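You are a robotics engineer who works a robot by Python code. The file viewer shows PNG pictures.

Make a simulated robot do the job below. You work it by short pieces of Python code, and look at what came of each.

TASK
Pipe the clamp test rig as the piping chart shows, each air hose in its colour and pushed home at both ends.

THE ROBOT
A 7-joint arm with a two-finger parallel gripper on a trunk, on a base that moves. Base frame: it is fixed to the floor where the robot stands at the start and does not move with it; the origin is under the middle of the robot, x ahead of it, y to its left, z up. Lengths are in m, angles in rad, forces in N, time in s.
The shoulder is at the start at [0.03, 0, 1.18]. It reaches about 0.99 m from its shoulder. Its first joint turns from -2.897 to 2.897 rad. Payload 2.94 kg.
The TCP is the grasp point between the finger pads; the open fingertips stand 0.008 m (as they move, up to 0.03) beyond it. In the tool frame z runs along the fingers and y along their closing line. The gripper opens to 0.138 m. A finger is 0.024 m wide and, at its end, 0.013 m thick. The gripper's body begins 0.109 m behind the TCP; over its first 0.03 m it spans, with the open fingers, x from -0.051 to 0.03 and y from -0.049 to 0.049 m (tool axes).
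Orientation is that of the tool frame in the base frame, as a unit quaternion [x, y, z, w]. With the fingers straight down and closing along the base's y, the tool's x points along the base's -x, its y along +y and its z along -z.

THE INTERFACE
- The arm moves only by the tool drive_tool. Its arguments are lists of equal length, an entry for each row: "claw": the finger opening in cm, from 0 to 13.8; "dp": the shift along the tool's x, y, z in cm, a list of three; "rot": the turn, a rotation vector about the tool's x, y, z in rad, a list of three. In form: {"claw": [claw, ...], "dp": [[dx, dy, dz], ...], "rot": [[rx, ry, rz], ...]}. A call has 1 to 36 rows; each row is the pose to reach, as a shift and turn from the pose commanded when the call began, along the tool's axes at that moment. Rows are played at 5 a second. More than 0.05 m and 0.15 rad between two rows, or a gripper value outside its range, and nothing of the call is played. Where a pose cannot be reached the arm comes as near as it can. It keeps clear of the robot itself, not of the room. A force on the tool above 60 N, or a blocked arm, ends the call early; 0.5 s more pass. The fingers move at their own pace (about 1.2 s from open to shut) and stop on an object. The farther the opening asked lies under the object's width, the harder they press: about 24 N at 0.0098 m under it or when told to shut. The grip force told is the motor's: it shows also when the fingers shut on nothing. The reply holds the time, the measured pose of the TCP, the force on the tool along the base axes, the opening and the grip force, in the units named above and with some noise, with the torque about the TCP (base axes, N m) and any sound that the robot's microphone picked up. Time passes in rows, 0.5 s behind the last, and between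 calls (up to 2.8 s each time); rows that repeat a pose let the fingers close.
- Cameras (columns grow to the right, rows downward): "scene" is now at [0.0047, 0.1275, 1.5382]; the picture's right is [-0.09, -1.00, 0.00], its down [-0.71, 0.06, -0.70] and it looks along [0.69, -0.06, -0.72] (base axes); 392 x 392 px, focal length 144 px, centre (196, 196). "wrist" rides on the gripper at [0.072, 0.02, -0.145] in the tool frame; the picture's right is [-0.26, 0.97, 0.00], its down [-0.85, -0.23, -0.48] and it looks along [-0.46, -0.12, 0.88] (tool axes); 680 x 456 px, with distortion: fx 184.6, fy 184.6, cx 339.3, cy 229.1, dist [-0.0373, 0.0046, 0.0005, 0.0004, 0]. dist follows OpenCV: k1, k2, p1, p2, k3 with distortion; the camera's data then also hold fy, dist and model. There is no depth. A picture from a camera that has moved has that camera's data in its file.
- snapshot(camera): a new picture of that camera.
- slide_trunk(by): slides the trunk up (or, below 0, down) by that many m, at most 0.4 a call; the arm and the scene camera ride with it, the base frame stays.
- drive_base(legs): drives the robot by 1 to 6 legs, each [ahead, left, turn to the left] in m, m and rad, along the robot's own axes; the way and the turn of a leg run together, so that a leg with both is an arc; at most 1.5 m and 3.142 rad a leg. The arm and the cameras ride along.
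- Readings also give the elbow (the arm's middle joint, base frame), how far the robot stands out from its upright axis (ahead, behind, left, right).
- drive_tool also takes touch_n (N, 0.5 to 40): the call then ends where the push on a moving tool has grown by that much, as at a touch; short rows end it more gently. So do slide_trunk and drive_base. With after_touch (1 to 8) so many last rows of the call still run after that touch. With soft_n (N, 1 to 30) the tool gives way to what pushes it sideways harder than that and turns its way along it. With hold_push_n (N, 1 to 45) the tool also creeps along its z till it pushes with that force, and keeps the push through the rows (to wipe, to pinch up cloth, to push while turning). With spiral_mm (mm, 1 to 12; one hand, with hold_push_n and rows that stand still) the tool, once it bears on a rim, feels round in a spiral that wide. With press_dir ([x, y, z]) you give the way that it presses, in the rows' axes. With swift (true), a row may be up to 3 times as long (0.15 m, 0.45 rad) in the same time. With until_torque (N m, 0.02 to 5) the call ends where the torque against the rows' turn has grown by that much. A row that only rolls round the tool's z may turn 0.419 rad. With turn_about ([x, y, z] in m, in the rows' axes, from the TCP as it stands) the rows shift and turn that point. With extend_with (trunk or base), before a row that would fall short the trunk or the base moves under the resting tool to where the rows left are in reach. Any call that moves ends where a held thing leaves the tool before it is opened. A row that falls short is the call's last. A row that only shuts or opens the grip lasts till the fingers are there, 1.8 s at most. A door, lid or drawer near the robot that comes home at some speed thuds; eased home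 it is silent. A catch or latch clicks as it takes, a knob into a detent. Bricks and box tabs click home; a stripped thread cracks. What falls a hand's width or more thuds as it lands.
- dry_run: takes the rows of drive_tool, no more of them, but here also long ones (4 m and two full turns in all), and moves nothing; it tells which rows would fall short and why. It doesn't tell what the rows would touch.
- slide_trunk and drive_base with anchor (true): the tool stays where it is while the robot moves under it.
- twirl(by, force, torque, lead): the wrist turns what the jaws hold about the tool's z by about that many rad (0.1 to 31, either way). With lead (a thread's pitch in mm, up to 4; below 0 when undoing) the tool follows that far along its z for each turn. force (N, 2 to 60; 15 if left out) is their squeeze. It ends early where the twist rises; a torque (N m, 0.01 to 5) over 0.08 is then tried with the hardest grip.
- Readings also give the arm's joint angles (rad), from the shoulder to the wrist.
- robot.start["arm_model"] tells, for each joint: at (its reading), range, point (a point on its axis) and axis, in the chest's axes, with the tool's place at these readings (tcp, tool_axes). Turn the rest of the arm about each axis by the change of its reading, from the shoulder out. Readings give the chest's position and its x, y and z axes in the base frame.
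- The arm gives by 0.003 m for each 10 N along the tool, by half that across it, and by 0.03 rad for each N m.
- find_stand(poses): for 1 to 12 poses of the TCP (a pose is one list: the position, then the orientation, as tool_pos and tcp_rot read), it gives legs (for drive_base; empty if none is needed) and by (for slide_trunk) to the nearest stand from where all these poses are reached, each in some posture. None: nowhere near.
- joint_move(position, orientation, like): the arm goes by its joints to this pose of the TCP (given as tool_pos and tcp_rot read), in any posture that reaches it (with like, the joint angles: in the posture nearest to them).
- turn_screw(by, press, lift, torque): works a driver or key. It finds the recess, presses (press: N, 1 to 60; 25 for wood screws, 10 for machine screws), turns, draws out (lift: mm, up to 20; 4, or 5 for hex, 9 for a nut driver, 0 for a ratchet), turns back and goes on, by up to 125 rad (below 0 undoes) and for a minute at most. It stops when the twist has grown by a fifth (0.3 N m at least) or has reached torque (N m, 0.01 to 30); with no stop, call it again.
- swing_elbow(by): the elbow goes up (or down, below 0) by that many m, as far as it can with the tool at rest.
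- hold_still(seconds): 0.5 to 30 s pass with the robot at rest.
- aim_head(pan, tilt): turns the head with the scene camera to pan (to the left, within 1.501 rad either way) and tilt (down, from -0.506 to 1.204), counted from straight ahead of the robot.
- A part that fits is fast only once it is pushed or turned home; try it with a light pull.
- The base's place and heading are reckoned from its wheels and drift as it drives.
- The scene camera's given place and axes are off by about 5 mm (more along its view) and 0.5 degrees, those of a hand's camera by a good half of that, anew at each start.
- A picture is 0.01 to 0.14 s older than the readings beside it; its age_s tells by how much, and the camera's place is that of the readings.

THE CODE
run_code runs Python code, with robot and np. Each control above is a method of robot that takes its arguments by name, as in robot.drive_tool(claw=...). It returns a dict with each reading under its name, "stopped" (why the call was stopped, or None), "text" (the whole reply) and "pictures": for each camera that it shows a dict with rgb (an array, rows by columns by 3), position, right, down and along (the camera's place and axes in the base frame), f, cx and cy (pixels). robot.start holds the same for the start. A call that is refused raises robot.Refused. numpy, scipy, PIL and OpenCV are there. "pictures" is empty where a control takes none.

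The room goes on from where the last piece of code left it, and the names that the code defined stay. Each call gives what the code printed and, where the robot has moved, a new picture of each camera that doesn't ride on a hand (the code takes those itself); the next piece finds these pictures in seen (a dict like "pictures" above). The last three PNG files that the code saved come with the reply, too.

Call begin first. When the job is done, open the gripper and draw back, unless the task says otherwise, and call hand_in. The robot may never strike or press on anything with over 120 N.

Request:
begin()

```text
The code runs in /workdir/runs/start0.
t: 0.0
tool_pos: [0.4144, -0.1232, 1.215]
tcp_rot: [0.0, 1.0, 0.0, 0.001]
contact_force: [0.3, 0.3, -0.4]
torque: [0.01, 0.03, -0.02]
width: 0.1379
grasp_force: 0.0
joint angles: [-0.578, 0.098, -0.953, 1.752, 0.082, 1.332, -0.393]
elbow: [0.0914, 0.0088, 1.5381]
trunk travel left (down, up): [-0.4, 0.054]
robot x, y, heading: [0.0014, -0.0014, 0.004]
stands out: [0.465, 0.283, 0.283, 0.283]
chest position: [-0.0002, -0.0, 1.1794]
chest axes: [[1.0, 0.0, 0.0], [0.0, 1.0, 0.0], [0.0, 0.0, 1.0]]
head pan, tilt: [-0.087, 0.799]
at 0 s; pictures: scene
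```

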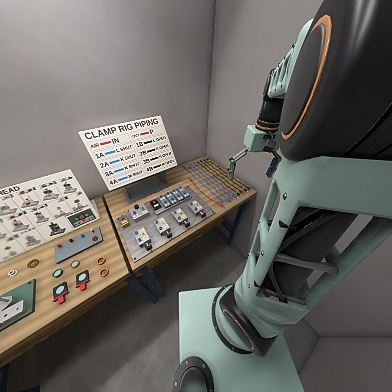

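```python
from PIL import Image
import cv2
print(robot.start.keys())
print(robot.start['arm_model'])
s=robot.snapshot(camera='scene')
print(s.keys(), s['text'])
p=s['pictures']['scene']
print({k:v for k,v in p.items() if k!='rgb'})
Image.fromarray(p['rgb']).resize((1176,1176),Image.LANCZOS).save('a.png')
s=robot.snapshot(camera='wrist')
p=s['pictures']['wrist']
print({k:v for k,v in p.items() if k!='rgb'})
Image.fromarray(p['rgb']).resize((1360,912),Image.LANCZOS).save('b.png')
```

```text
dict_keys(['stopped', 'text', 't', 'tool_pos', 'tcp_rot', 'contact_force', 'torque', 'width', 'grasp_force', 'joint angles', 'elbow', 'trunk travel left (down, up)', 'robot x, y, heading', 'stands out', 'chest position', 'chest axes', 'head pan, tilt', 'pictures', 'arm_model'])
{'at': [-0.57788, 0.09809, -0.9533, 1.75249, 0.08221, 1.33204, -0.3927], 'range': [[-2.86234, 2.86234], [-1.46608, 2.05949], [-2.56563, 2.56563], [0.03491, 2.56563], [-2.86234, 2.86234], [-2.00713, 2.00713], [-3.00197, 3.00197]], 'point': [[0.03, 0.0, -0.14], [0.03, 0.0, 0.0], [0.0389, 0.0058, 0.1075], [0.0913, 0.0067, 0.3563], [0.2003, -0.0354, 0.3631], [0.4141, -0.1239, 0.307], [0.4141, -0.1239, 0.237]], 'axis': [[0.0, 0.0, -1.0], [-0.5463, 0.8376, 0.0], [0.082, 0.0535, 0.9952], [0.3633, 0.9283, -0.0798], [0.898, -0.3717, -0.2355], [0.3824, 0.924, -0.0001], [0.0009, -0.0004, -1.0]], 'slides': [False, False, False, False, False, False, False], 'tcp': [0.4143, -0.124, 0.035], 'tool_axes': [[-1.0, -0.0003, -0.0009], [-0.0003, 1.0, -0.0004], [0.0009, -0.0004, -1.0]]}
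dict_keys(['stopped', 'text', 'taken', 'pictures']) taken
{'position': array([0.0047, 0.1275, 1.5382]), 'right': array([-0.0875, -0.9962,  0.    ]), 'down': array([-0.714 ,  0.0627, -0.6974]), 'along': array([ 0.6947, -0.061 , -0.7167]), 'f': 144.3, 'cx': 196.0, 'cy': 196.0, 'age_s': 0.031}
{'position': array([ 0.3406, -0.1053,  1.36  ]), 'right': array([ 0.2622,  0.965 , -0.0015]), 'down': array([ 0.848 , -0.2297,  0.4776]), 'along': array([ 0.4605, -0.1264, -0.8786]), 'f': 184.6, 'cx': 339.3, 'cy': 229.1, 'fy': 184.6, 'dist': array([-0.0373,  0.0046,  0.0005,  0.0004,  0.    ]), 'model': 'radial', 'age_s': 0.05}
at 0 s; pictures: a.png, b.png
```

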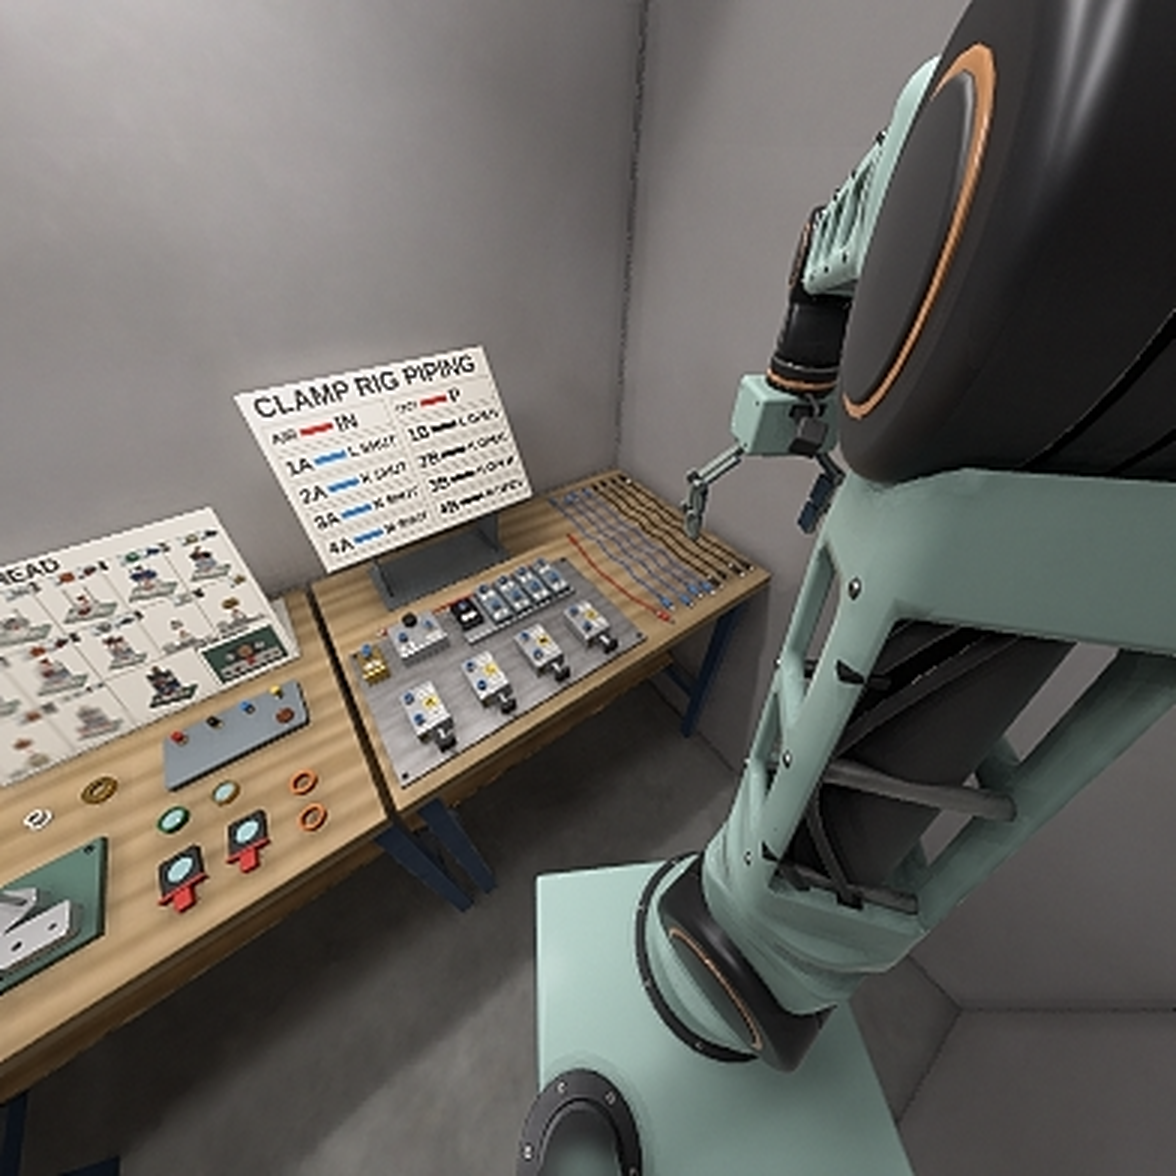

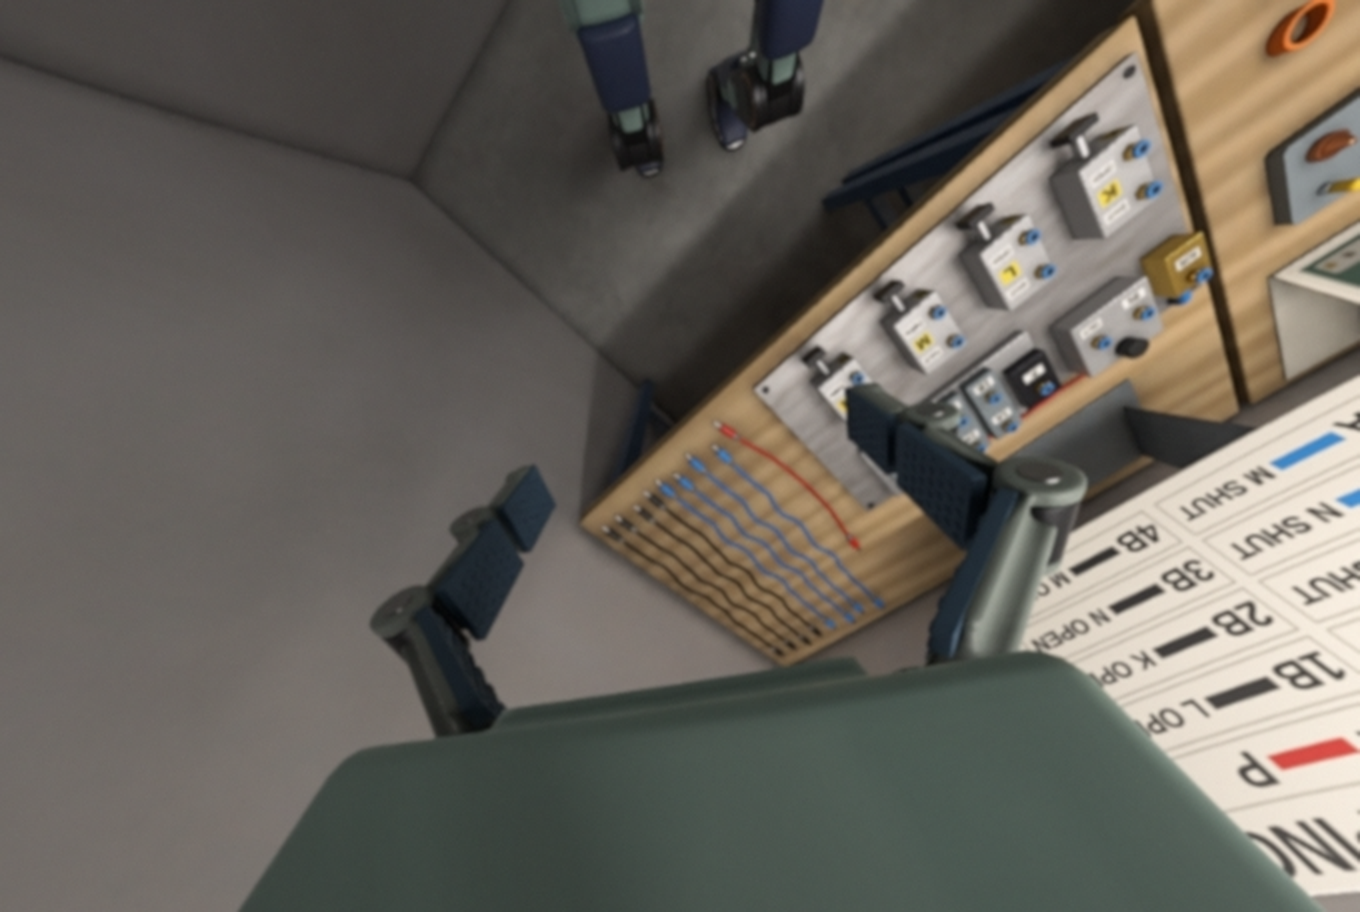

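```python
from scipy.spatial.transform import Rotation as Rot
np.set_printoptions(precision=4,suppress=True,linewidth=160)
def Kd(p):
    K=np.array([[p['f'],0,p['cx']],[0,p.get('fy',p['f']),p['cy']],[0,0,1.]])
    return K,np.array(p.get('dist',np.zeros(5)),float)
def camR(p):
    R=np.array([p['right'],p['down'],p['along']]).T
    U,_,Vt=np.linalg.svd(R); return U@Vt
def ray(p,uv):
    K,d=Kd(p)
    n=cv2.undistortPointsIter(np.array([[uv]],float),K,d,None,None,(3,50,1e-9))[0,0] if hasattr(cv2,'undistortPointsIter') else cv2.undistortPoints(np.array([[uv]],float),K,d)[0,0]
    v=camR(p)@np.array([n[0],n[1],1]); return np.array(p['position']),v/np.linalg.norm(v)
def proj(p,X):
    K,d=Kd(p); X=np.atleast_2d(np.array(X,float))
    c=(X-p['position'])@camR(p)
    x=c[:,0]/c[:,2]; y=c[:,1]/c[:,2]; r2=x*x+y*y
    k=1+d[0]*r2+d[1]*r2*r2+d[4]*r2**3
    xd=x*k+2*d[2]*x*y+d[3]*(r2+2*x*x); yd=y*k+d[2]*(r2+2*y*y)+2*d[3]*x*y
    return np.stack([K[0,0]*xd+K[0,2],K[1,1]*yd+K[1,2]],1)
def tri(obs):
    A=np.zeros((3,3));b=np.zeros(3);rs=[]
    for p,uv in obs:
        o,v=ray(p,uv);M=np.eye(3)-np.outer(v,v);A+=M;b+=M@o;rs.append((o,M))
    X=np.linalg.solve(A,b)
    return X,np.array([np.linalg.norm(M@(X-o)) for o,M in rs])
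def onz(p,uv,z):
    o,v=ray(p,uv); return o+v*(z-o[2])/v[2]
S0=robot.snapshot(camera='scene')['pictures']['scene']; W0=p
for a,b in [((405,777),(1129,71)),((639,636),(766,390)),((770,575),(582,525)),((620,470),(785,665)),((411,829),(1134,15))]:
    print(tri([(S0,(a[0]/3-.33,a[1]/3-.33)),(W0,(b[0]/2-.25,b[1]/2-.25))]))
```

```text
(array([0.2857, 0.3871, 0.8592]), array([0.0001, 0.0001]))
(array([ 0.5405, -0.0247,  0.835 ]), array([0.0032, 0.0032]))
(array([ 0.7367, -0.4002,  0.7888]), array([0.0103, 0.0103]))
(array([ 1.2586, -0.0838,  0.8023]), array([0.0071, 0.0071]))
(array([0.2293, 0.3807, 0.8423]), array([0.0161, 0.0161]))
at 0 s; pictures: none, as the robot has not moved
```

```python
r=robot.drive_base(legs=[[0,0,0.553],[0,-0.22,0]])
print(r['text'])
def show(p,name='a.png',box=None,s=2,rot=0):
    im=p['rgb'] if isinstance(p,dict) else p
    if box is not None: im=im[max(box[1],0):box[3],max(box[0],0):box[2]]
    im=cv2.resize(np.ascontiguousarray(im),None,fx=s,fy=s,interpolation=cv2.INTER_CUBIC)
    if rot: im=np.rot90(im,rot)
    Image.fromarray(np.ascontiguousarray(im)).save(name)
def snap(cam='wrist'):
    return robot.snapshot(camera=cam)['pictures'][cam]
W=snap(); show(W,'a.png')
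```

```text
t: 4.1
tool_pos: [0.5332, -0.0666, 1.2148]
tcp_rot: [-0.281, 0.96, -0.001, 0.0]
contact_force: [-0.5, 0.4, 0.4]
torque: [-0.01, 0.02, 0.02]
width: 0.1379
grasp_force: 0.0
joint angles: [-0.578, 0.098, -0.953, 1.752, 0.082, 1.332, -0.393]
elbow: [0.1883, -0.1332, 1.5354]
trunk travel left (down, up): [-0.4, 0.054]
robot x, y, heading: [0.1155, -0.1857, 0.568]
stands out: [0.465, 0.283, 0.283, 0.283]
chest position: [0.1168, -0.1851, 1.1794]
chest axes: [[0.8424, 0.5388, 0.0], [-0.5388, 0.8424, -0.0005], [-0.0003, 0.0004, 1.0]]
head pan, tilt: [-0.087, 0.799]
at 4 s; pictures: scene, a.png
```

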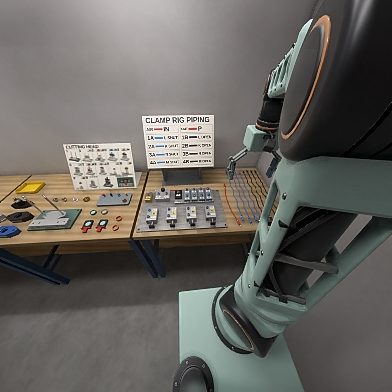

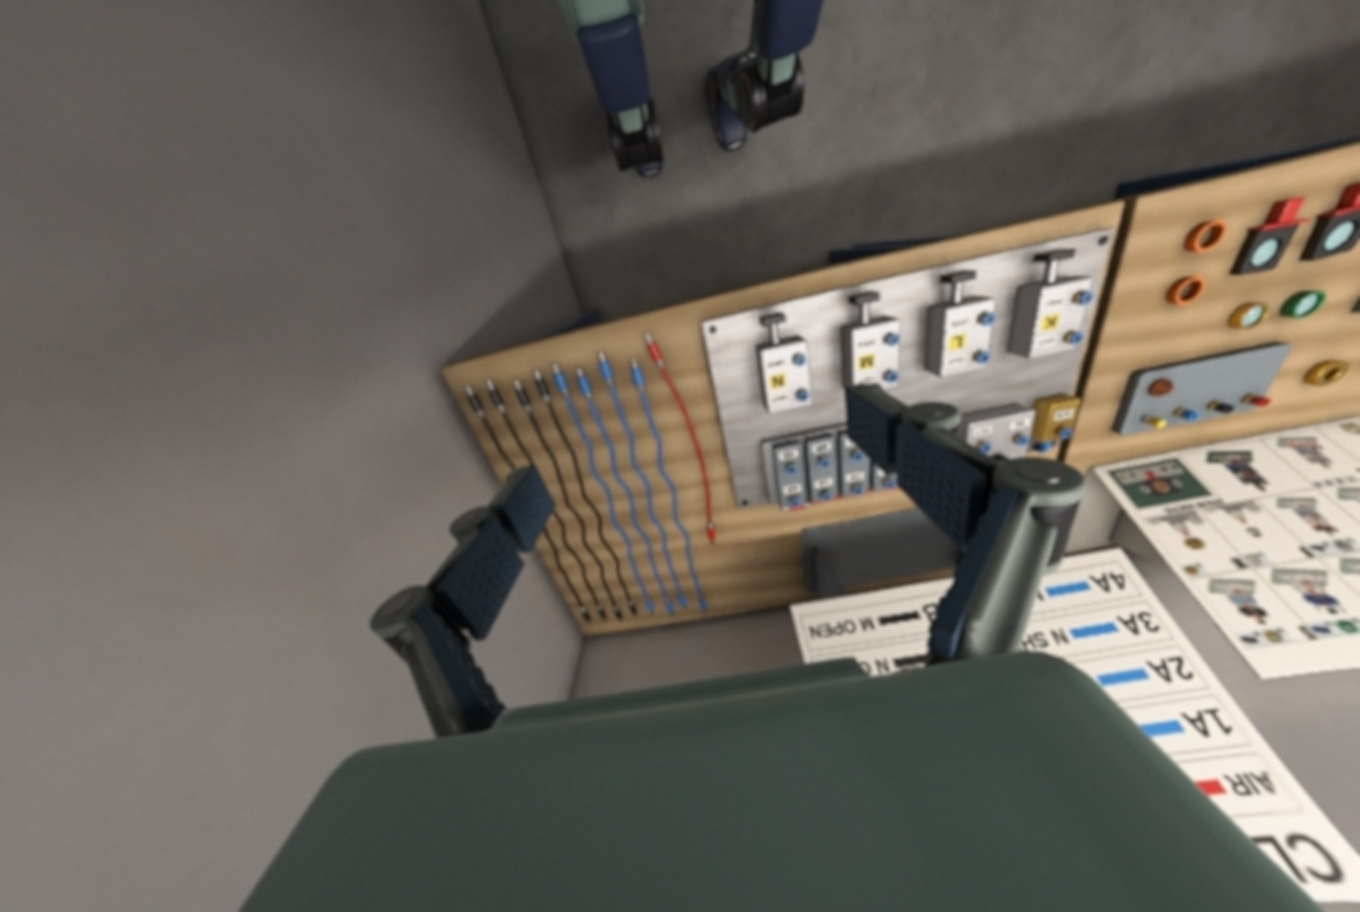

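```python
W1=W; S1=snap('scene')
show(S1,'b.png',box=(120,100,290,250),s=7)
for a,b in [((1129,71),(1103,240)),((766,390),(713,329)),((582,525),(443,370)),((785,665),(584,636)),((1134,15),(1125,200)),((871,505),(745,503))]:
    print(tri([(W0,(a[0]/2-.25,a[1]/2-.25)),(W1,(b[0]/2-.25,b[1]/2-.25))]))
```

```text
(array([0.2889, 0.3598, 0.8903]), array([0.0023, 0.0023]))
(array([ 0.5208, -0.0297,  0.8804]), array([0.004, 0.004]))
(array([ 0.6903, -0.3732,  0.8483]), array([0.0045, 0.0045]))
(array([ 1.2627, -0.077 ,  0.8079]), array([0.0066, 0.0066]))
(array([0.2466, 0.3616, 0.8813]), array([0.0022, 0.0022]))
(array([0.746 , 0.1018, 0.8911]), array([0.0057, 0.0057]))
at 4 s; pictures: b.png
```

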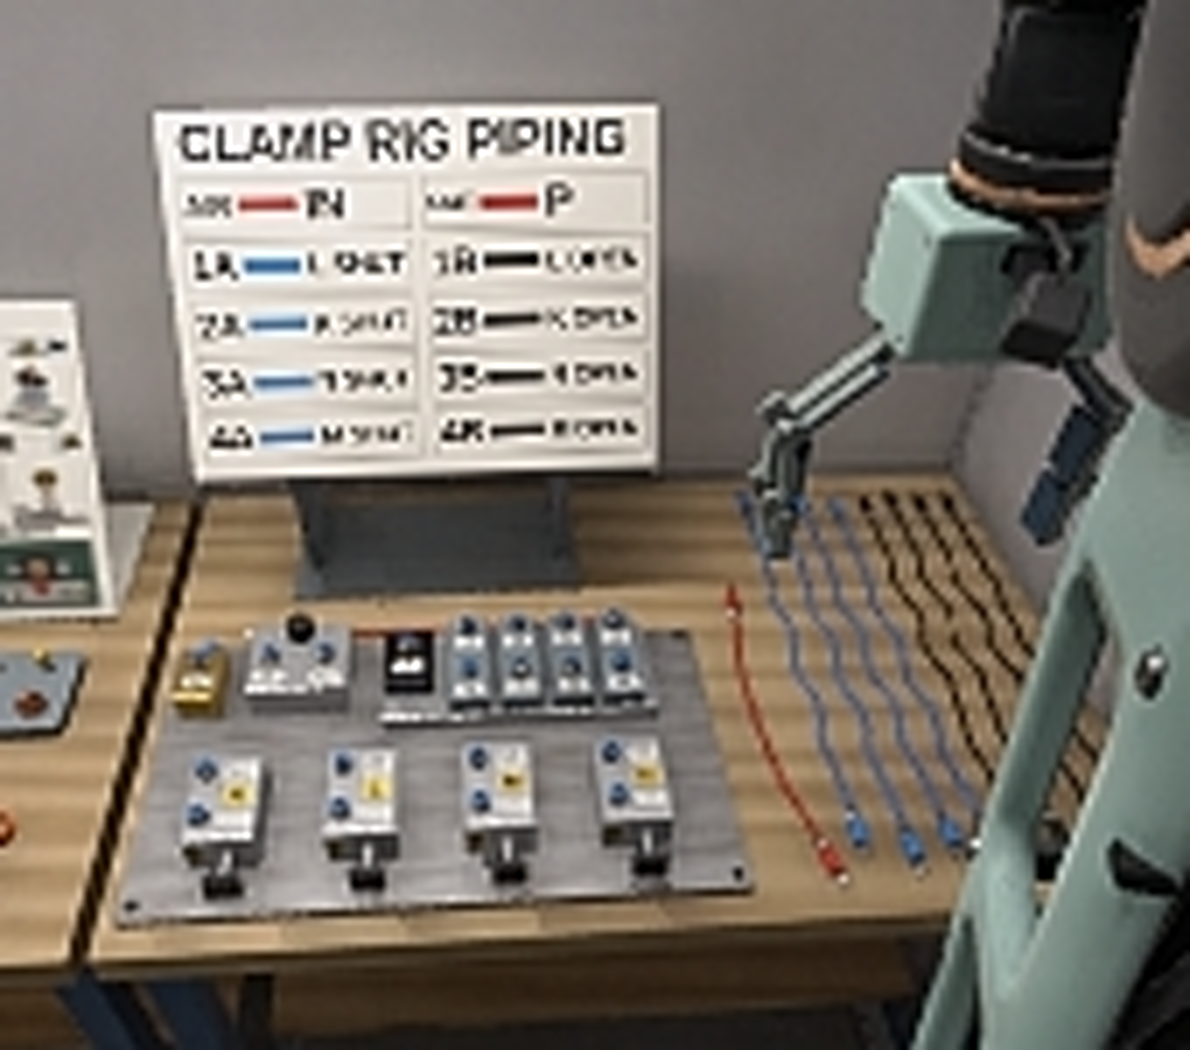

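```python
import pickle
HEAD=0.568; ORG=np.array([0.1168,-0.1851,0.])
RW=Rot.from_rotvec([0,0,HEAD]).as_matrix()
def toW(p): return RW.T@(np.array(p)-ORG)
def frW(p): return RW@np.array(p)+ORG
class St: pass
st=St()
def upd(r):
    st.r=r
    st.p=toW(r['tool_pos']); st.R=RW.T@Rot.from_quat(r['tcp_rot']).as_matrix()
    st.F=RW.T@np.array(r['contact_force']); st.T=RW.T@np.array(r['torque']); st.w=r['width']; st.q=np.array(r['joint angles'])
    return r
upd(r); st.claw=13.8; st.cp=st.p.copy(); st.cR=st.R.copy()
def convpic(p):
    p=dict(p); p['position']=toW(p['position'])
    for k in ('right','down','along'): p[k]=RW.T@np.array(p[k])
    return p
def snap(cam='wrist'):
    p=convpic(robot.snapshot(camera=cam)['pictures'][cam]); p['tp']=st.p.copy(); p['tR']=st.R.copy(); p['w']=st.w
    return p
RD=np.diag([-1.,1,-1])
def Rz(a): return Rot.from_rotvec([0,0,a]).as_matrix()
def Ry(a): return Rot.from_rotvec([0,a,0]).as_matrix()
def Rx(a): return Rot.from_rotvec([a,0,0]).as_matrix()
D=np.pi/180
def status():
    print('t',st.r['t'],'p',st.p,'zdir',st.R[:,2],'ydir',st.R[:,1],'F',st.F.round(1),'w',st.w,'g',st.r['grasp_force'],'q',st.q.round(2),'stop',st.r['stopped'])
def extra(r):
    ks=('t:','tool_pos','tcp_rot','contact_force:','torque:','width','grasp_force','joint angles','elbow:','trunk travel','robot x','stands out','chest','head pan')
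    return [l for l in r['text'].split('\n') if not l.startswith(ks)]
def mkrows(poses,claws):
    dp=[(st.cR.T@(p-st.cp)*100).tolist() for p,R in poses]
    rot=[Rot.from_matrix(st.cR.T@R).as_rotvec().tolist() for p,R in poses]
    return dict(claw=[float(c) for c in claws],dp=dp,rot=rot)
def play(poses,claws=None,**kw):
    if claws is None: claws=[st.claw]*len(poses)
    r=upd(robot.drive_tool(**mkrows(poses,claws),**kw)); st.claw=claws[-1]
    ex=extra(r)
    if ex: print('  >>',ex)
    p,R=poses[-1]
    e=np.linalg.norm(st.p-p); ea=Rot.from_matrix(R.T@st.R).magnitude()
    if r['stopped'] or e>0.004 or ea>0.03 or any(k in kw for k in('hold_push_n','soft_n')):
        st.cp=st.p.copy(); st.cR=st.R.copy()
        if not kw: print('  off by',round(e,4),round(ea,3),r['stopped'])
    else:
        st.cp=np.array(p,float); st.cR=R.copy()
    return r
def interp(p0,R0,p1,R1,step=0.03,astep=0.12):
    rv=Rot.from_matrix(R0.T@R1).as_rotvec()
    n=int(max(1,np.ceil(np.linalg.norm(p1-p0)/step),np.ceil(np.linalg.norm(rv)/astep)))
    return [(p0+(p1-p0)*k/n,R0@Rot.from_rotvec(rv*k/n).as_matrix()) for k in range(1,n+1)]
def goto(p=None,R=None,claw=None,step=0.03,astep=0.12,hold=0,**kw):
    p=st.cp.copy() if p is None else np.array(p,float); R=st.cR.copy() if R is None else R
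    poses=interp(st.cp,st.cR,p,R,step,astep); poses+= [poses[-1]]*hold
    c=st.claw if claw is None else claw
    for i in range(0,len(poses),36):
        r=play(poses[i:i+36],[c]*len(poses[i:i+36]),**kw)
        if r['stopped']: break
    return r
def dry(p,R):
    return robot.dry_run(**mkrows([(np.array(p,float),R)],[st.claw]))['text']
W1w=convpic(W1); S1w=convpic(S1)
for a,b in [((130,905),(1103,240)),((740,875),(713,329)),((680,635),(745,503)),((950,475),(584,636)),((85,962),(1125,200)),((195,480),(1124,548)),((660,472),(790,604))]:
    print(tri([(S1w,(120+a[0]/7-.43,100+a[1]/7-.43)),(W1w,(b[0]/2-.25,b[1]/2-.25))]))
status()
```

```text
(array([0.4459, 0.4029, 0.8571]), array([0.0004, 0.0004]))
(array([ 0.4348, -0.0778,  0.8472]), array([0.0045, 0.0045]))
(array([ 0.7473, -0.0889,  0.8155]), array([0.0023, 0.0023]))
(array([ 1.2373, -0.6306,  0.6435]), array([0.0142, 0.0142]))
(array([0.4089, 0.4336, 0.8421]), array([0.0009, 0.0009]))
(array([0.7974, 0.3696, 1.0089]), array([0.0054, 0.0054]))
(array([ 0.8181, -0.0628,  0.9779]), array([0.0054, 0.0054]))
t 4.1 p [ 0.4148 -0.1241  1.2148] zdir [-0.0006 -0.0019 -1.    ] ydir [-0.0015  1.     -0.0019] F [-0.2  0.6  0.4] w 0.1379 g 0.0 q [-0.58  0.1  -0.95  1.75  0.08  1.33 -0.39] stop None
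at 4 s; pictures: none, as the robot has not moved
```

```python
P={}
goto([0.60,0.05,1.05],RD,hold=2); status(); P['a']=snap(); show(P['a'],'a.png')
goto([0.60,0.28,1.05],RD,hold=2); status(); P['b']=snap(); show(P['b'],'b.png')
goto([0.60,-0.18,1.05],RD,hold=2); status(); P['c']=snap(); show(P['c'],'c.png')
```

```text
>> ['mean force: [0.58, 0.42, -0.12]', "joints allow a turn about the tool's z of: [3.491, -3.665]"]
t 6.9 p [0.5994 0.0498 1.0488] zdir [-0.0006 -0.0019 -1.    ] ydir [-0.0015  1.     -0.0019] F [-0.3  0.2 -0.6] w 0.1379 g 0.0 q [-0.52  0.74 -0.69  1.39  0.48  1.18 -0.23] stop None
  >> ['mean force: [-0.64, 0.28, 0.11]', "joints allow a turn about the tool's z of: [2.967, -3.491]"]
t 8.9 p [0.5999 0.2792 1.0498] zdir [-0.0006 -0.0019 -1.    ] ydir [-0.0015  1.     -0.0019] F [ 0.3 -0.2 -0.5] w 0.1379 g 0.1 q [-0.77  0.92 -0.65  1.03  0.52  1.33  0.2 ] stop None
  >> ['mean force: [0.7, -0.47, 0.04]', "joints allow a turn about the tool's z of: [3.84, -3.142]"]
t 12.8 p [ 0.6002 -0.1808  1.0498] zdir [-0.0006 -0.0019 -1.    ] ydir [-0.0015  1.     -0.0019] F [0.4 0.2 0.3] w 0.1379 g 0.1 q [-0.08  0.81 -0.68  1.26  0.5   1.23 -0.61] stop None
at 13 s; pictures: scene, a.png, b.png, c.png
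```

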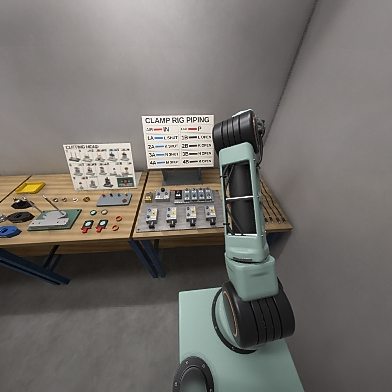

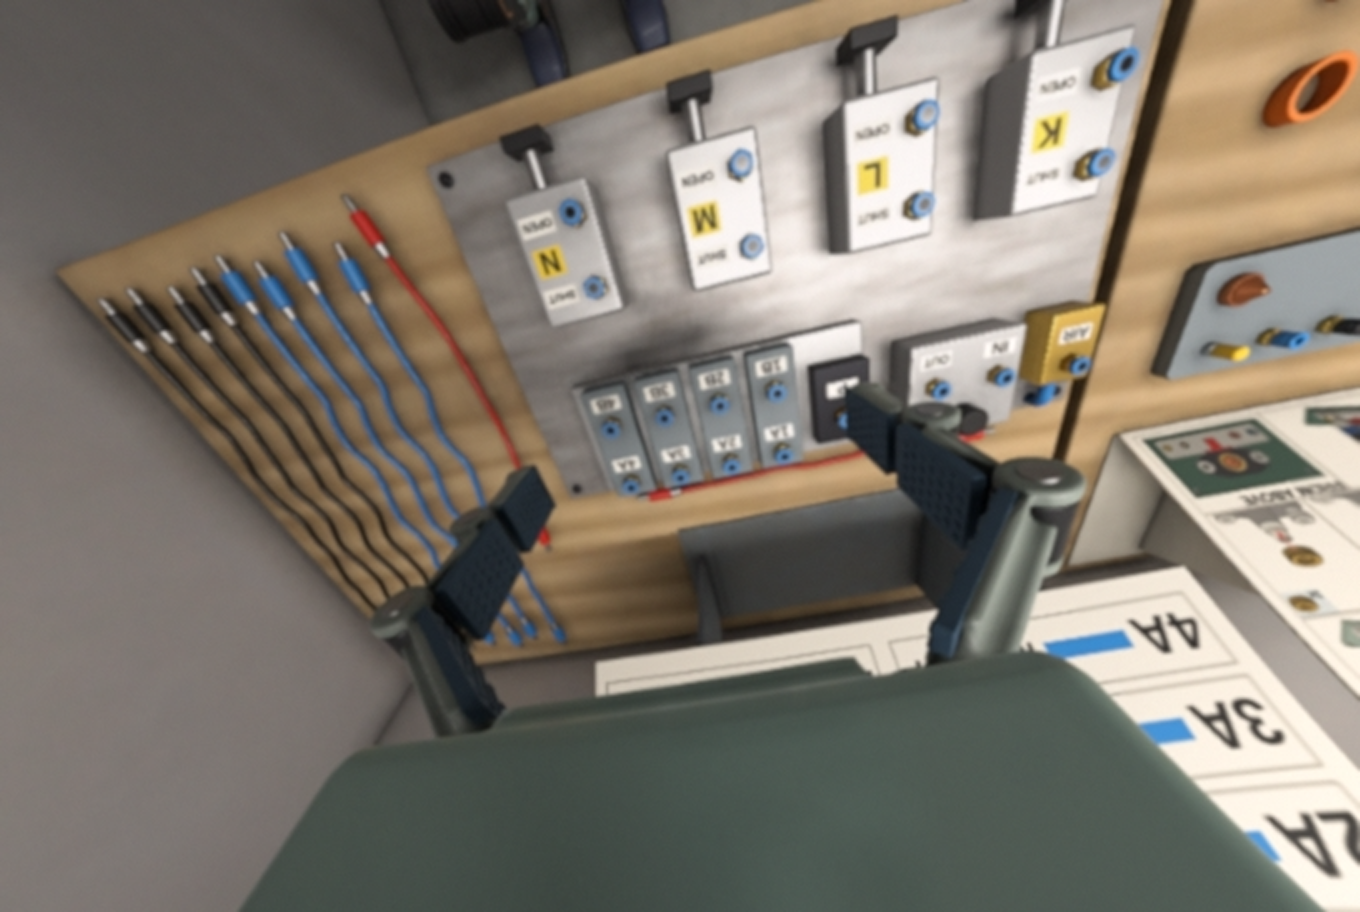

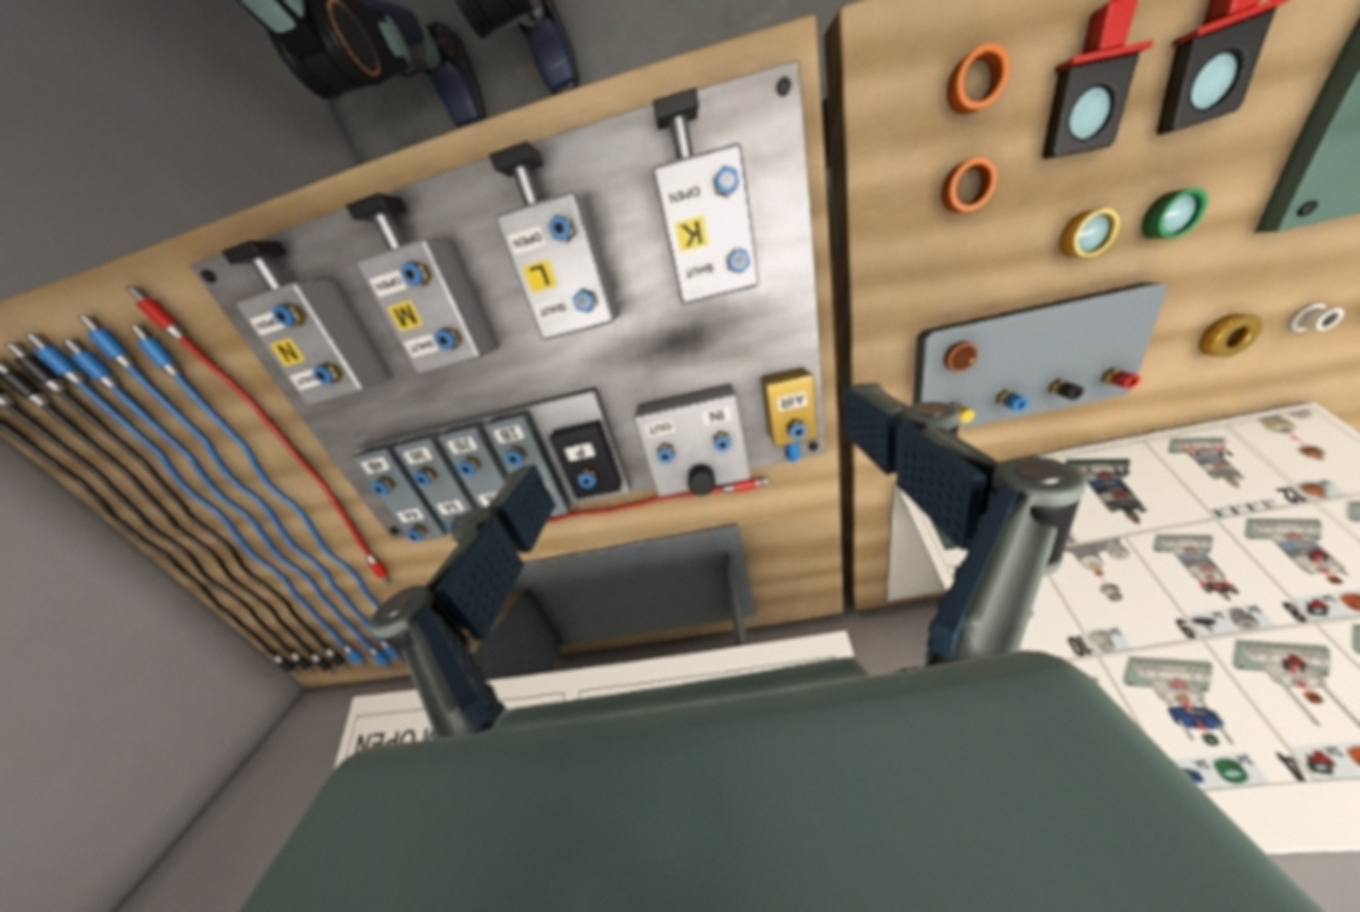

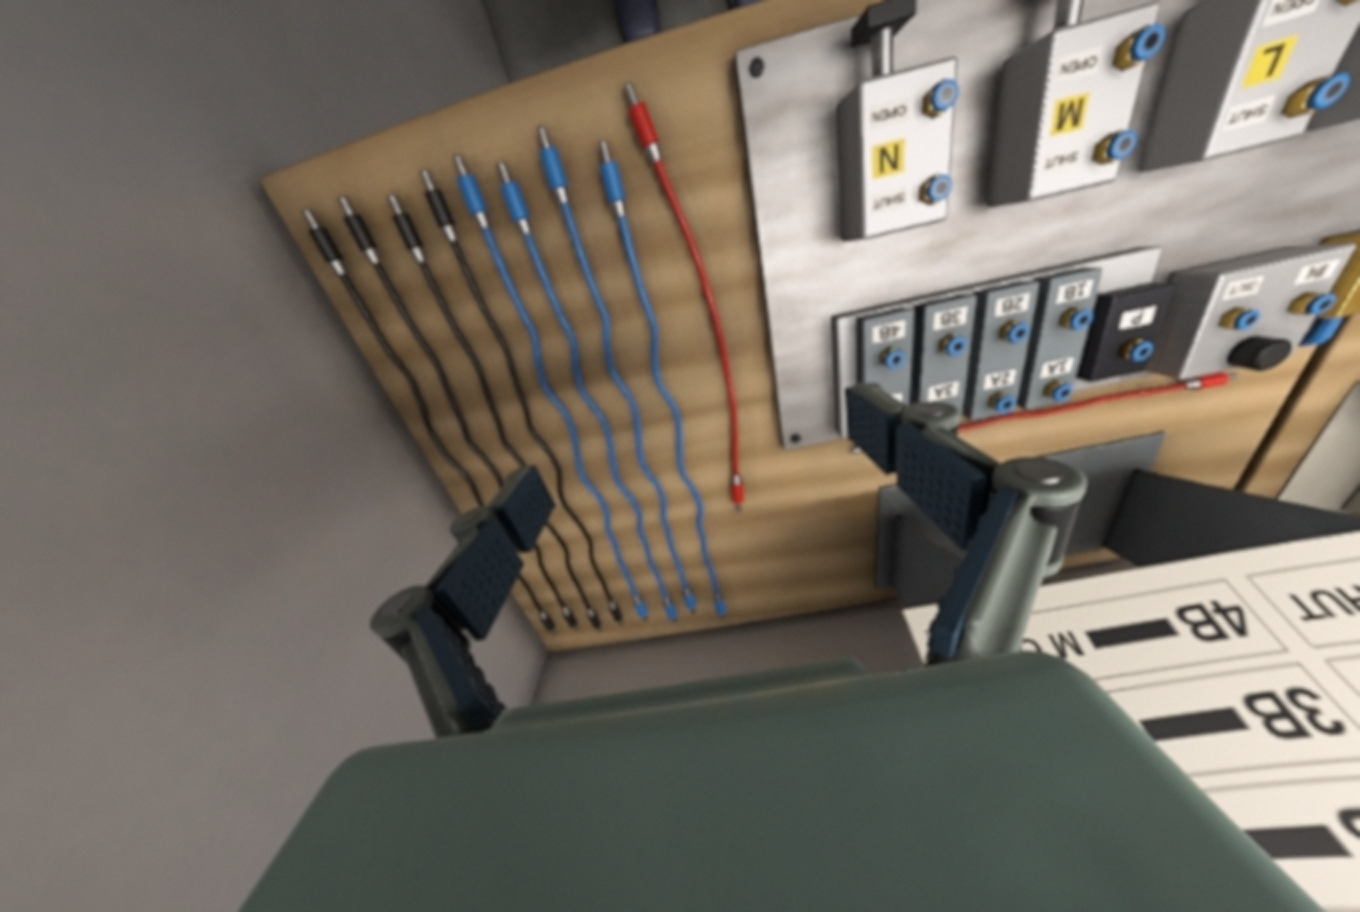

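```python
def T2(**kw): 
    return tri([(P[k],(v[0]/2-.25,v[1]/2-.25)) for k,v in kw.items()])
ports={}
for n,o in dict(NO=dict(a=(570,212),b=(285,315),c=(944,95)),NS=dict(a=(594,287),b=(323,375),c=(938,187)),
 MO=dict(a=(740,163),b=(411,273),c=(1149,41)),MS=dict(a=(751,245),b=(444,340),c=(1123,145)),
 LO=dict(a=(926,114),b=(560,228)),LS=dict(a=(921,205),b=(584,300),c=(1329,90)),
 KO=dict(a=(1123,64),b=(726,180)),KS=dict(a=(1101,163),b=(738,261)),
 B4=dict(a=(610,429),b=(380,487),c=(895,358)),B3=dict(a=(664,416),b=(422,478),c=(955,346)),B2=dict(a=(719,404),b=(467,468),c=(1018,333)),B1=dict(a=(777,392),b=(513,458),c=(1082,319)),
 A4=dict(a=(630,487),b=(413,533)),A2=dict(a=(732,465),c=(1004,405)),A1=dict(a=(785,454),c=(1061,393)),
 P=dict(b=(586,481),c=(1142,351)),OUT=dict(a=(939,390),b=(665,453),c=(1246,319)),IN=dict(a=(1003,377),b=(722,442),c=(1322,303)),AIR=dict(a=(1079,366),b=(797,431)),
 knob=dict(a=(972,420),b=(702,482),c=(1270,353)),
 scr1=dict(a=(446,180),b=(208,275),c=(756,66)),scr2=dict(a=(577,489),c=(795,438)),
 redtip=dict(a=(346,197),b=(131,288),c=(629,85)),redtip2=dict(a=(549,550),b=(387,581),c=(738,511)),
 b1tip=dict(a=(339,243),b=(137,326),c=(604,142)),k4tip=dict(a=(103,300),c=(308,211)),corner=dict(a=(57,271),c=(261,181)),corner2=dict(b=(303,688),c=(550,650)),
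 r2tip=dict(b=(768,482),c=(1235,377)),b1far=dict(a=(563,644),c=(723,617)),stand=dict(a=(679,531),c=(878,488)),stand2=dict(b=(737,524),c=(1163,433)),
 chart1=dict(a=(595,662),b=(353,697),c=(903,610)),chart2=dict(a=(1186,567),b=(848,631)),
 Ntop=dict(a=(584,179),b=(297,282),c=(956,58)),Nclamp=dict(a=(524,134),b=(248,249),c=(890,8))).items():
    X,e=T2(**o); ports[n]=X; print(n,X,e.max().round(4))
```

```text
NO [0.4805 0.0088 0.9162] 0.0009
NS [0.5264 0.007  0.9167] 0.0006
MO [0.4839 0.1187 0.9173] 0.0012
MS [0.5301 0.117  0.9176] 0.0009
LO [0.4874 0.2294 0.9174] 0.0005
LS [0.5335 0.2279 0.9159] 0.0013
KO [0.4909 0.3388 0.9182] 0.0007
KS [0.5373 0.3372 0.9185] 0.0009
B4 [ 0.6313 -0.0192  0.9135] 0.0011
B3 [0.6331 0.0265 0.9129] 0.0007
B2 [0.6347 0.0727 0.9129] 0.0007
B1 [0.636  0.119  0.9138] 0.0008
A4 [ 0.6889 -0.0217  0.9135] 0.0022
A2 [0.6948 0.072  0.9106] 0.0002
A1 [0.6968 0.1193 0.9093] 0.0002
P [0.674  0.1722 0.9138] 0.0002
OUT [0.6683 0.2483 0.9112] 0.0015
IN [0.6699 0.2985 0.9121] 0.0011
AIR [0.6785 0.3631 0.9073] 0.001
knob [0.7007 0.2734 0.9163] 0.0007
scr1 [ 0.4275 -0.0824  0.8682] 0.0014
scr2 [ 0.7041 -0.0915  0.8688] 0.0009
redtip [ 0.4133 -0.1655  0.863 ] 0.0009
redtip2 [ 0.7783 -0.1612  0.8632] 0.0021
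b1tip [ 0.4382 -0.1924  0.8618] 0.0003
k4tip [ 0.4145 -0.4248  0.8665] 0.0001
corner [ 0.3831 -0.4549  0.8571] 0.0009
corner2 [ 0.9579 -0.4715  0.8608] 0.0014
r2tip [0.7532 0.3362 0.8611] 0.0003
b1far [ 0.9401 -0.2124  0.8691] 0.0011
stand [ 0.7988 -0.0053  0.8528] 0.0013
stand2 [0.8058 0.2934 0.8551] 0.0002
chart1 [ 0.7731 -0.0656  1.022 ] 0.0011
chart2 [0.7891 0.3569 1.0217] 0.0004
Ntop [0.4628 0.0223 0.904 ] 0.0019
Nclamp [ 0.4287 -0.0087  0.8929] 0.0007
at 13 s; pictures: none, as the robot has not moved
```

```python
_extra0=extra
def extra(r): return [l for l in _extra0(r) if not l.startswith(('joints allow','mean force'))]
def RT(yaw,tilt):
    # tilt>0: fingers point forward (along yaw) and down, camera underneath; tilt<0: fingers point back, camera on top
    return Rz(yaw*D)@Ry(-tilt*D)@RD
goto([0.56,0.0,1.05],RD,claw=1.2,hold=4); status(); P['d']=snap(); show(P['d'],'a.png')
goto([0.58,0.12,1.0],RT(0,30),hold=3); status(); P['e']=snap(); show(P['e'],'b.png')
goto([0.60,0.12,1.0],RT(70,30),hold=3); status(); P['f']=snap(); show(P['f'],'c.png')
```

```text
t 15.1 p [0.56   0.0007 1.0505] zdir [ 0.0038 -0.0011 -1.    ] ydir [ 0.0004  1.     -0.0011] F [-0.3  0.2  0.2] w 0.0123 g 0.0 q [-0.5   0.63 -0.72  1.59  0.45  1.09 -0.33] stop None
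t 16.9 p [0.5791 0.1215 1.0002] zdir [ 0.5036  0.0006 -0.8639] ydir [0.0043 1.     0.0032] F [-0.8  0.3 -0.2] w 0.0123 g 0.1 q [-0.78  0.52 -0.59  2.03  0.65  0.2  -0.28] stop None
t 19.8 p [0.5993 0.1206 0.9997] zdir [ 0.1697  0.4679 -0.8673] ydir [-0.9401  0.341   0.    ] F [ 0.2  0.1 -0.3] w 0.0123 g 0.1 q [ 0.23  0.66  0.29  1.67  0.49  0.71 -1.59] stop None
at 20 s; pictures: scene, a.png, b.png, c.png
```

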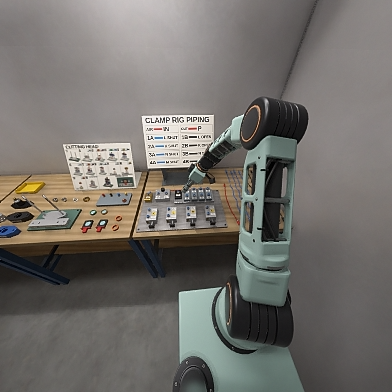

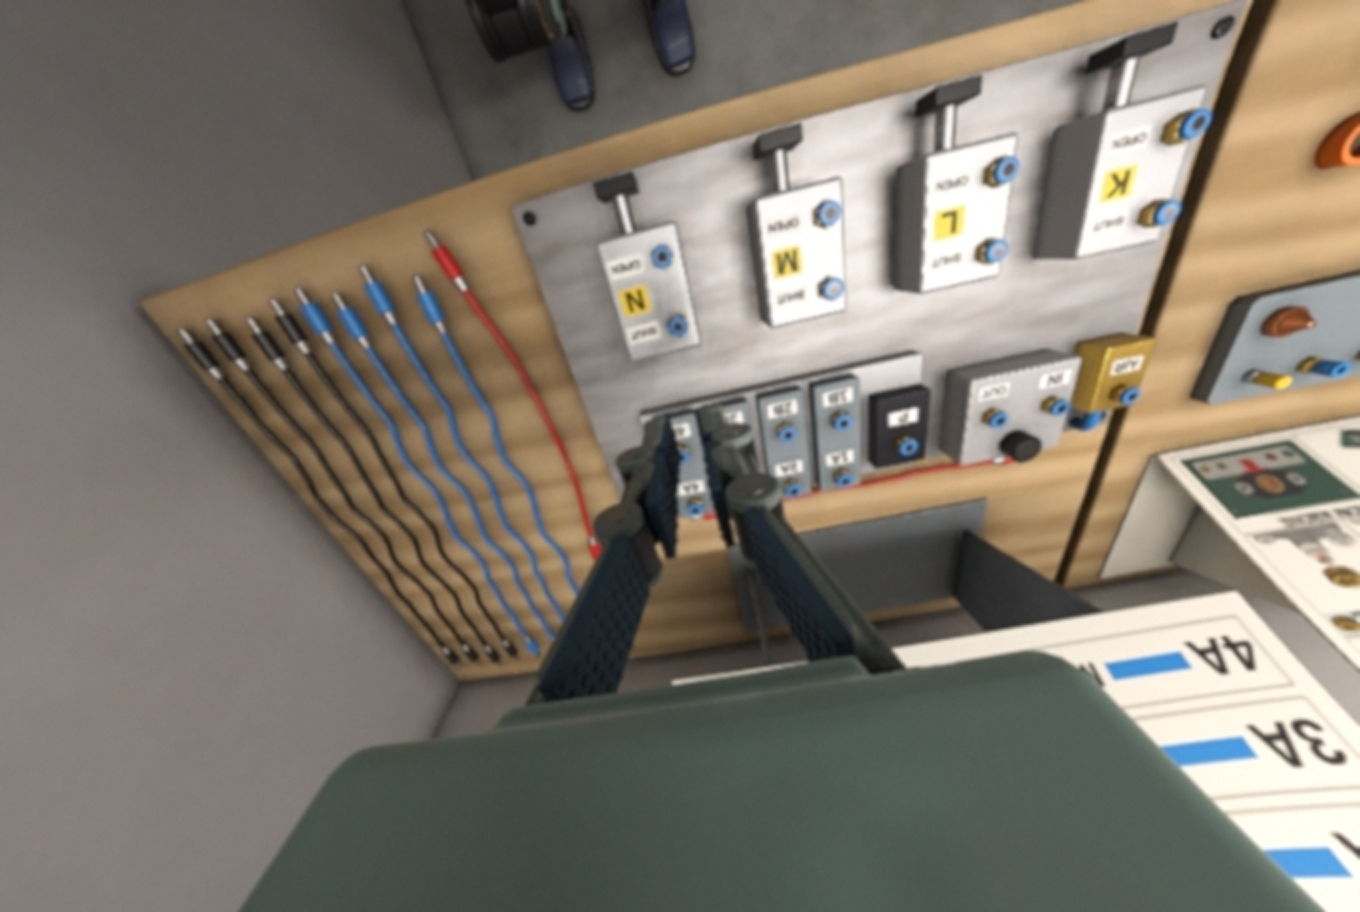

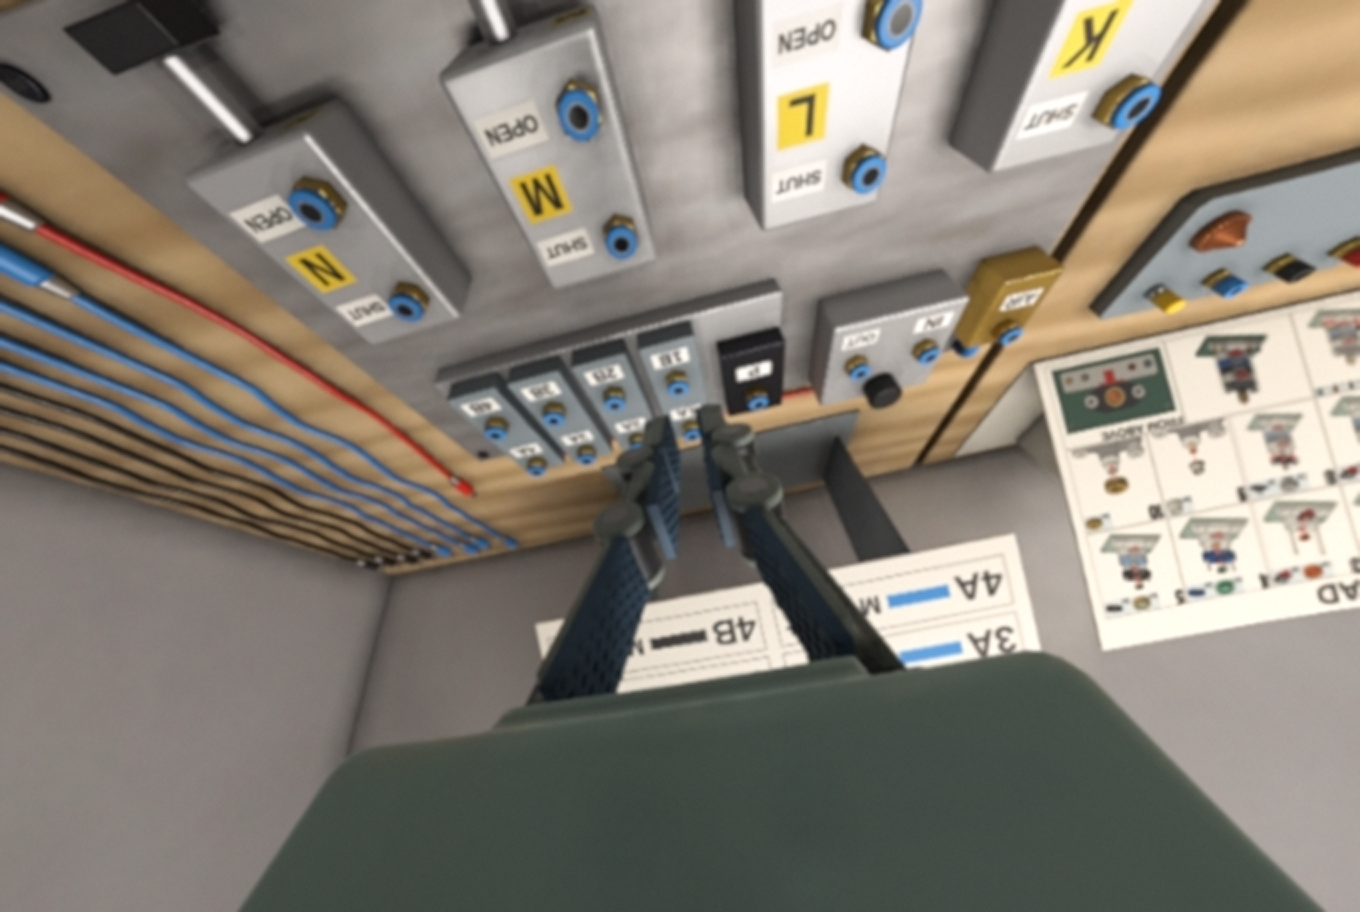

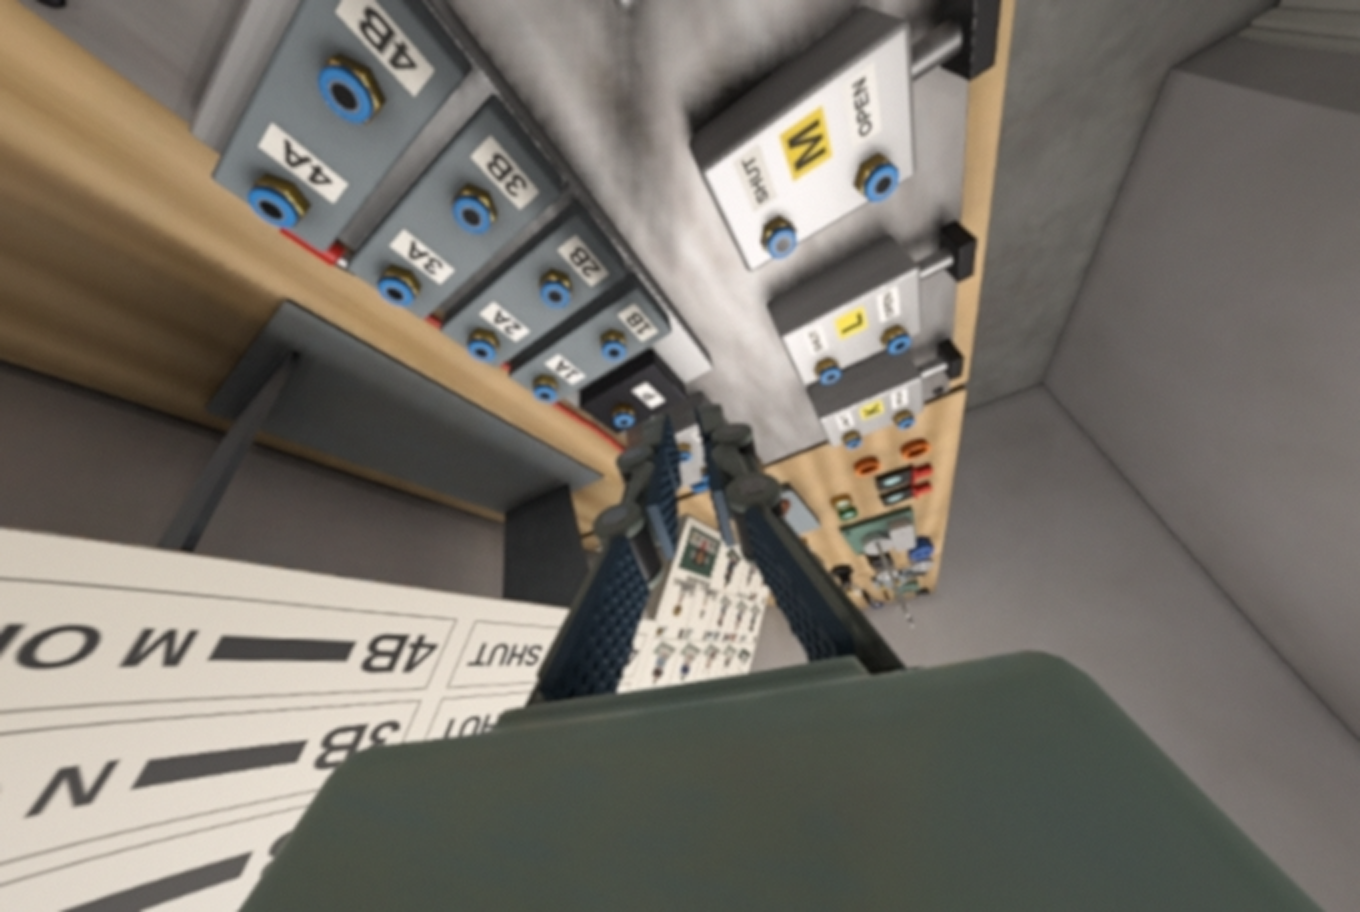

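```python
views=dict(g=([0.62,0.32,1.0],70,25),h=([0.62,0.30,1.0],0,20),i=([0.56,0.18,1.0],-70,25),j=([0.62,-0.02,1.0],-60,20),k=([0.68,0.05,1.0],0,15),l=([0.68,0.27,1.0],0,15),m=([0.52,0.05,1.0],0,0),n=([0.52,0.28,1.0],0,-10))
for k,(p_,ya,ti) in views.items():
    goto(p_,RT(ya,ti),hold=4); status(); P[k]=snap()
ims=[P[k]['rgb'] for k in views]
Image.fromarray(np.vstack([np.hstack(ims[0:2]),np.hstack(ims[2:4])])).save('a.png')
Image.fromarray(np.vstack([np.hstack(ims[4:6]),np.hstack(ims[6:8])])).save('b.png')
```

```text
t 22.1 p [0.6195 0.3202 1.001 ] zdir [ 0.1479  0.3964 -0.9061] ydir [-0.9395  0.3426 -0.0035] F [-0.  -0.2  0.4] w 0.0123 g 0.1 q [-0.28  0.78  0.14  1.38  0.35  0.72 -1.09] stop None
t 25.2 p [0.6203 0.2999 1.0013] zdir [ 0.3423 -0.0014 -0.9396] ydir [-0.0001  1.     -0.0015] F [ 0.3 -0.5  0.4] w 0.0123 g 0.0 q [-0.9   0.82 -0.56  1.41  0.34  0.71  0.32] stop None
t 28.3 p [0.5603 0.1804 1.0009] zdir [ 0.1459 -0.3939 -0.9075] ydir [0.9391 0.3435 0.0019] F [ 0.2  0.6 -0.4] w 0.0123 g 0.0 q [-1.13  0.98 -1.01  1.47  0.4   1.06  1.41] stop None
t 30.6 p [ 0.6186 -0.0192  1.0009] zdir [ 0.174  -0.2914 -0.9406] ydir [0.8678 0.4968 0.0066] F [-1.   0.1 -0.5] w 0.0123 g 0.1 q [-0.68  0.85 -0.87  1.57  0.43  0.82  0.84] stop None
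t 33.3 p [0.6786 0.0502 1.0013] zdir [ 0.2595  0.0048 -0.9657] ydir [-0.0009  1.      0.0048] F [ 0.2  0.2 -0.3] w 0.0123 g 0.1 q [-0.35  0.78 -0.42  1.4   0.4   0.78 -0.17] stop None
t 35.8 p [0.6797 0.2715 1.0005] zdir [ 0.2595  0.0048 -0.9657] ydir [-0.0009  1.      0.0048] F [-0.9  0.  -0.2] w 0.0123 g 0.1 q [-0.67  0.96 -0.48  1.07  0.36  0.94  0.25] stop None
t 38.7 p [0.521  0.0519 1.0009] zdir [ 0.0014 -0.0025 -1.    ] ydir [-0.0015  1.     -0.0025] F [ 0.  -0.7  0.5] w 0.0123 g 0.0 q [-0.48  0.56 -0.49  1.78  0.32  0.88 -0.15] stop None
t 41.2 p [0.5191 0.2813 1.0009] zdir [-0.1703 -0.0003 -0.9854] ydir [-0.0018  1.      0.    ] F [-0.2  0.2  0.5] w 0.0123 g 0.1 q [-0.71  0.83 -0.39  1.28  0.37  1.26  0.27] stop None
at 41 s; pictures: scene, a.png, b.png
```

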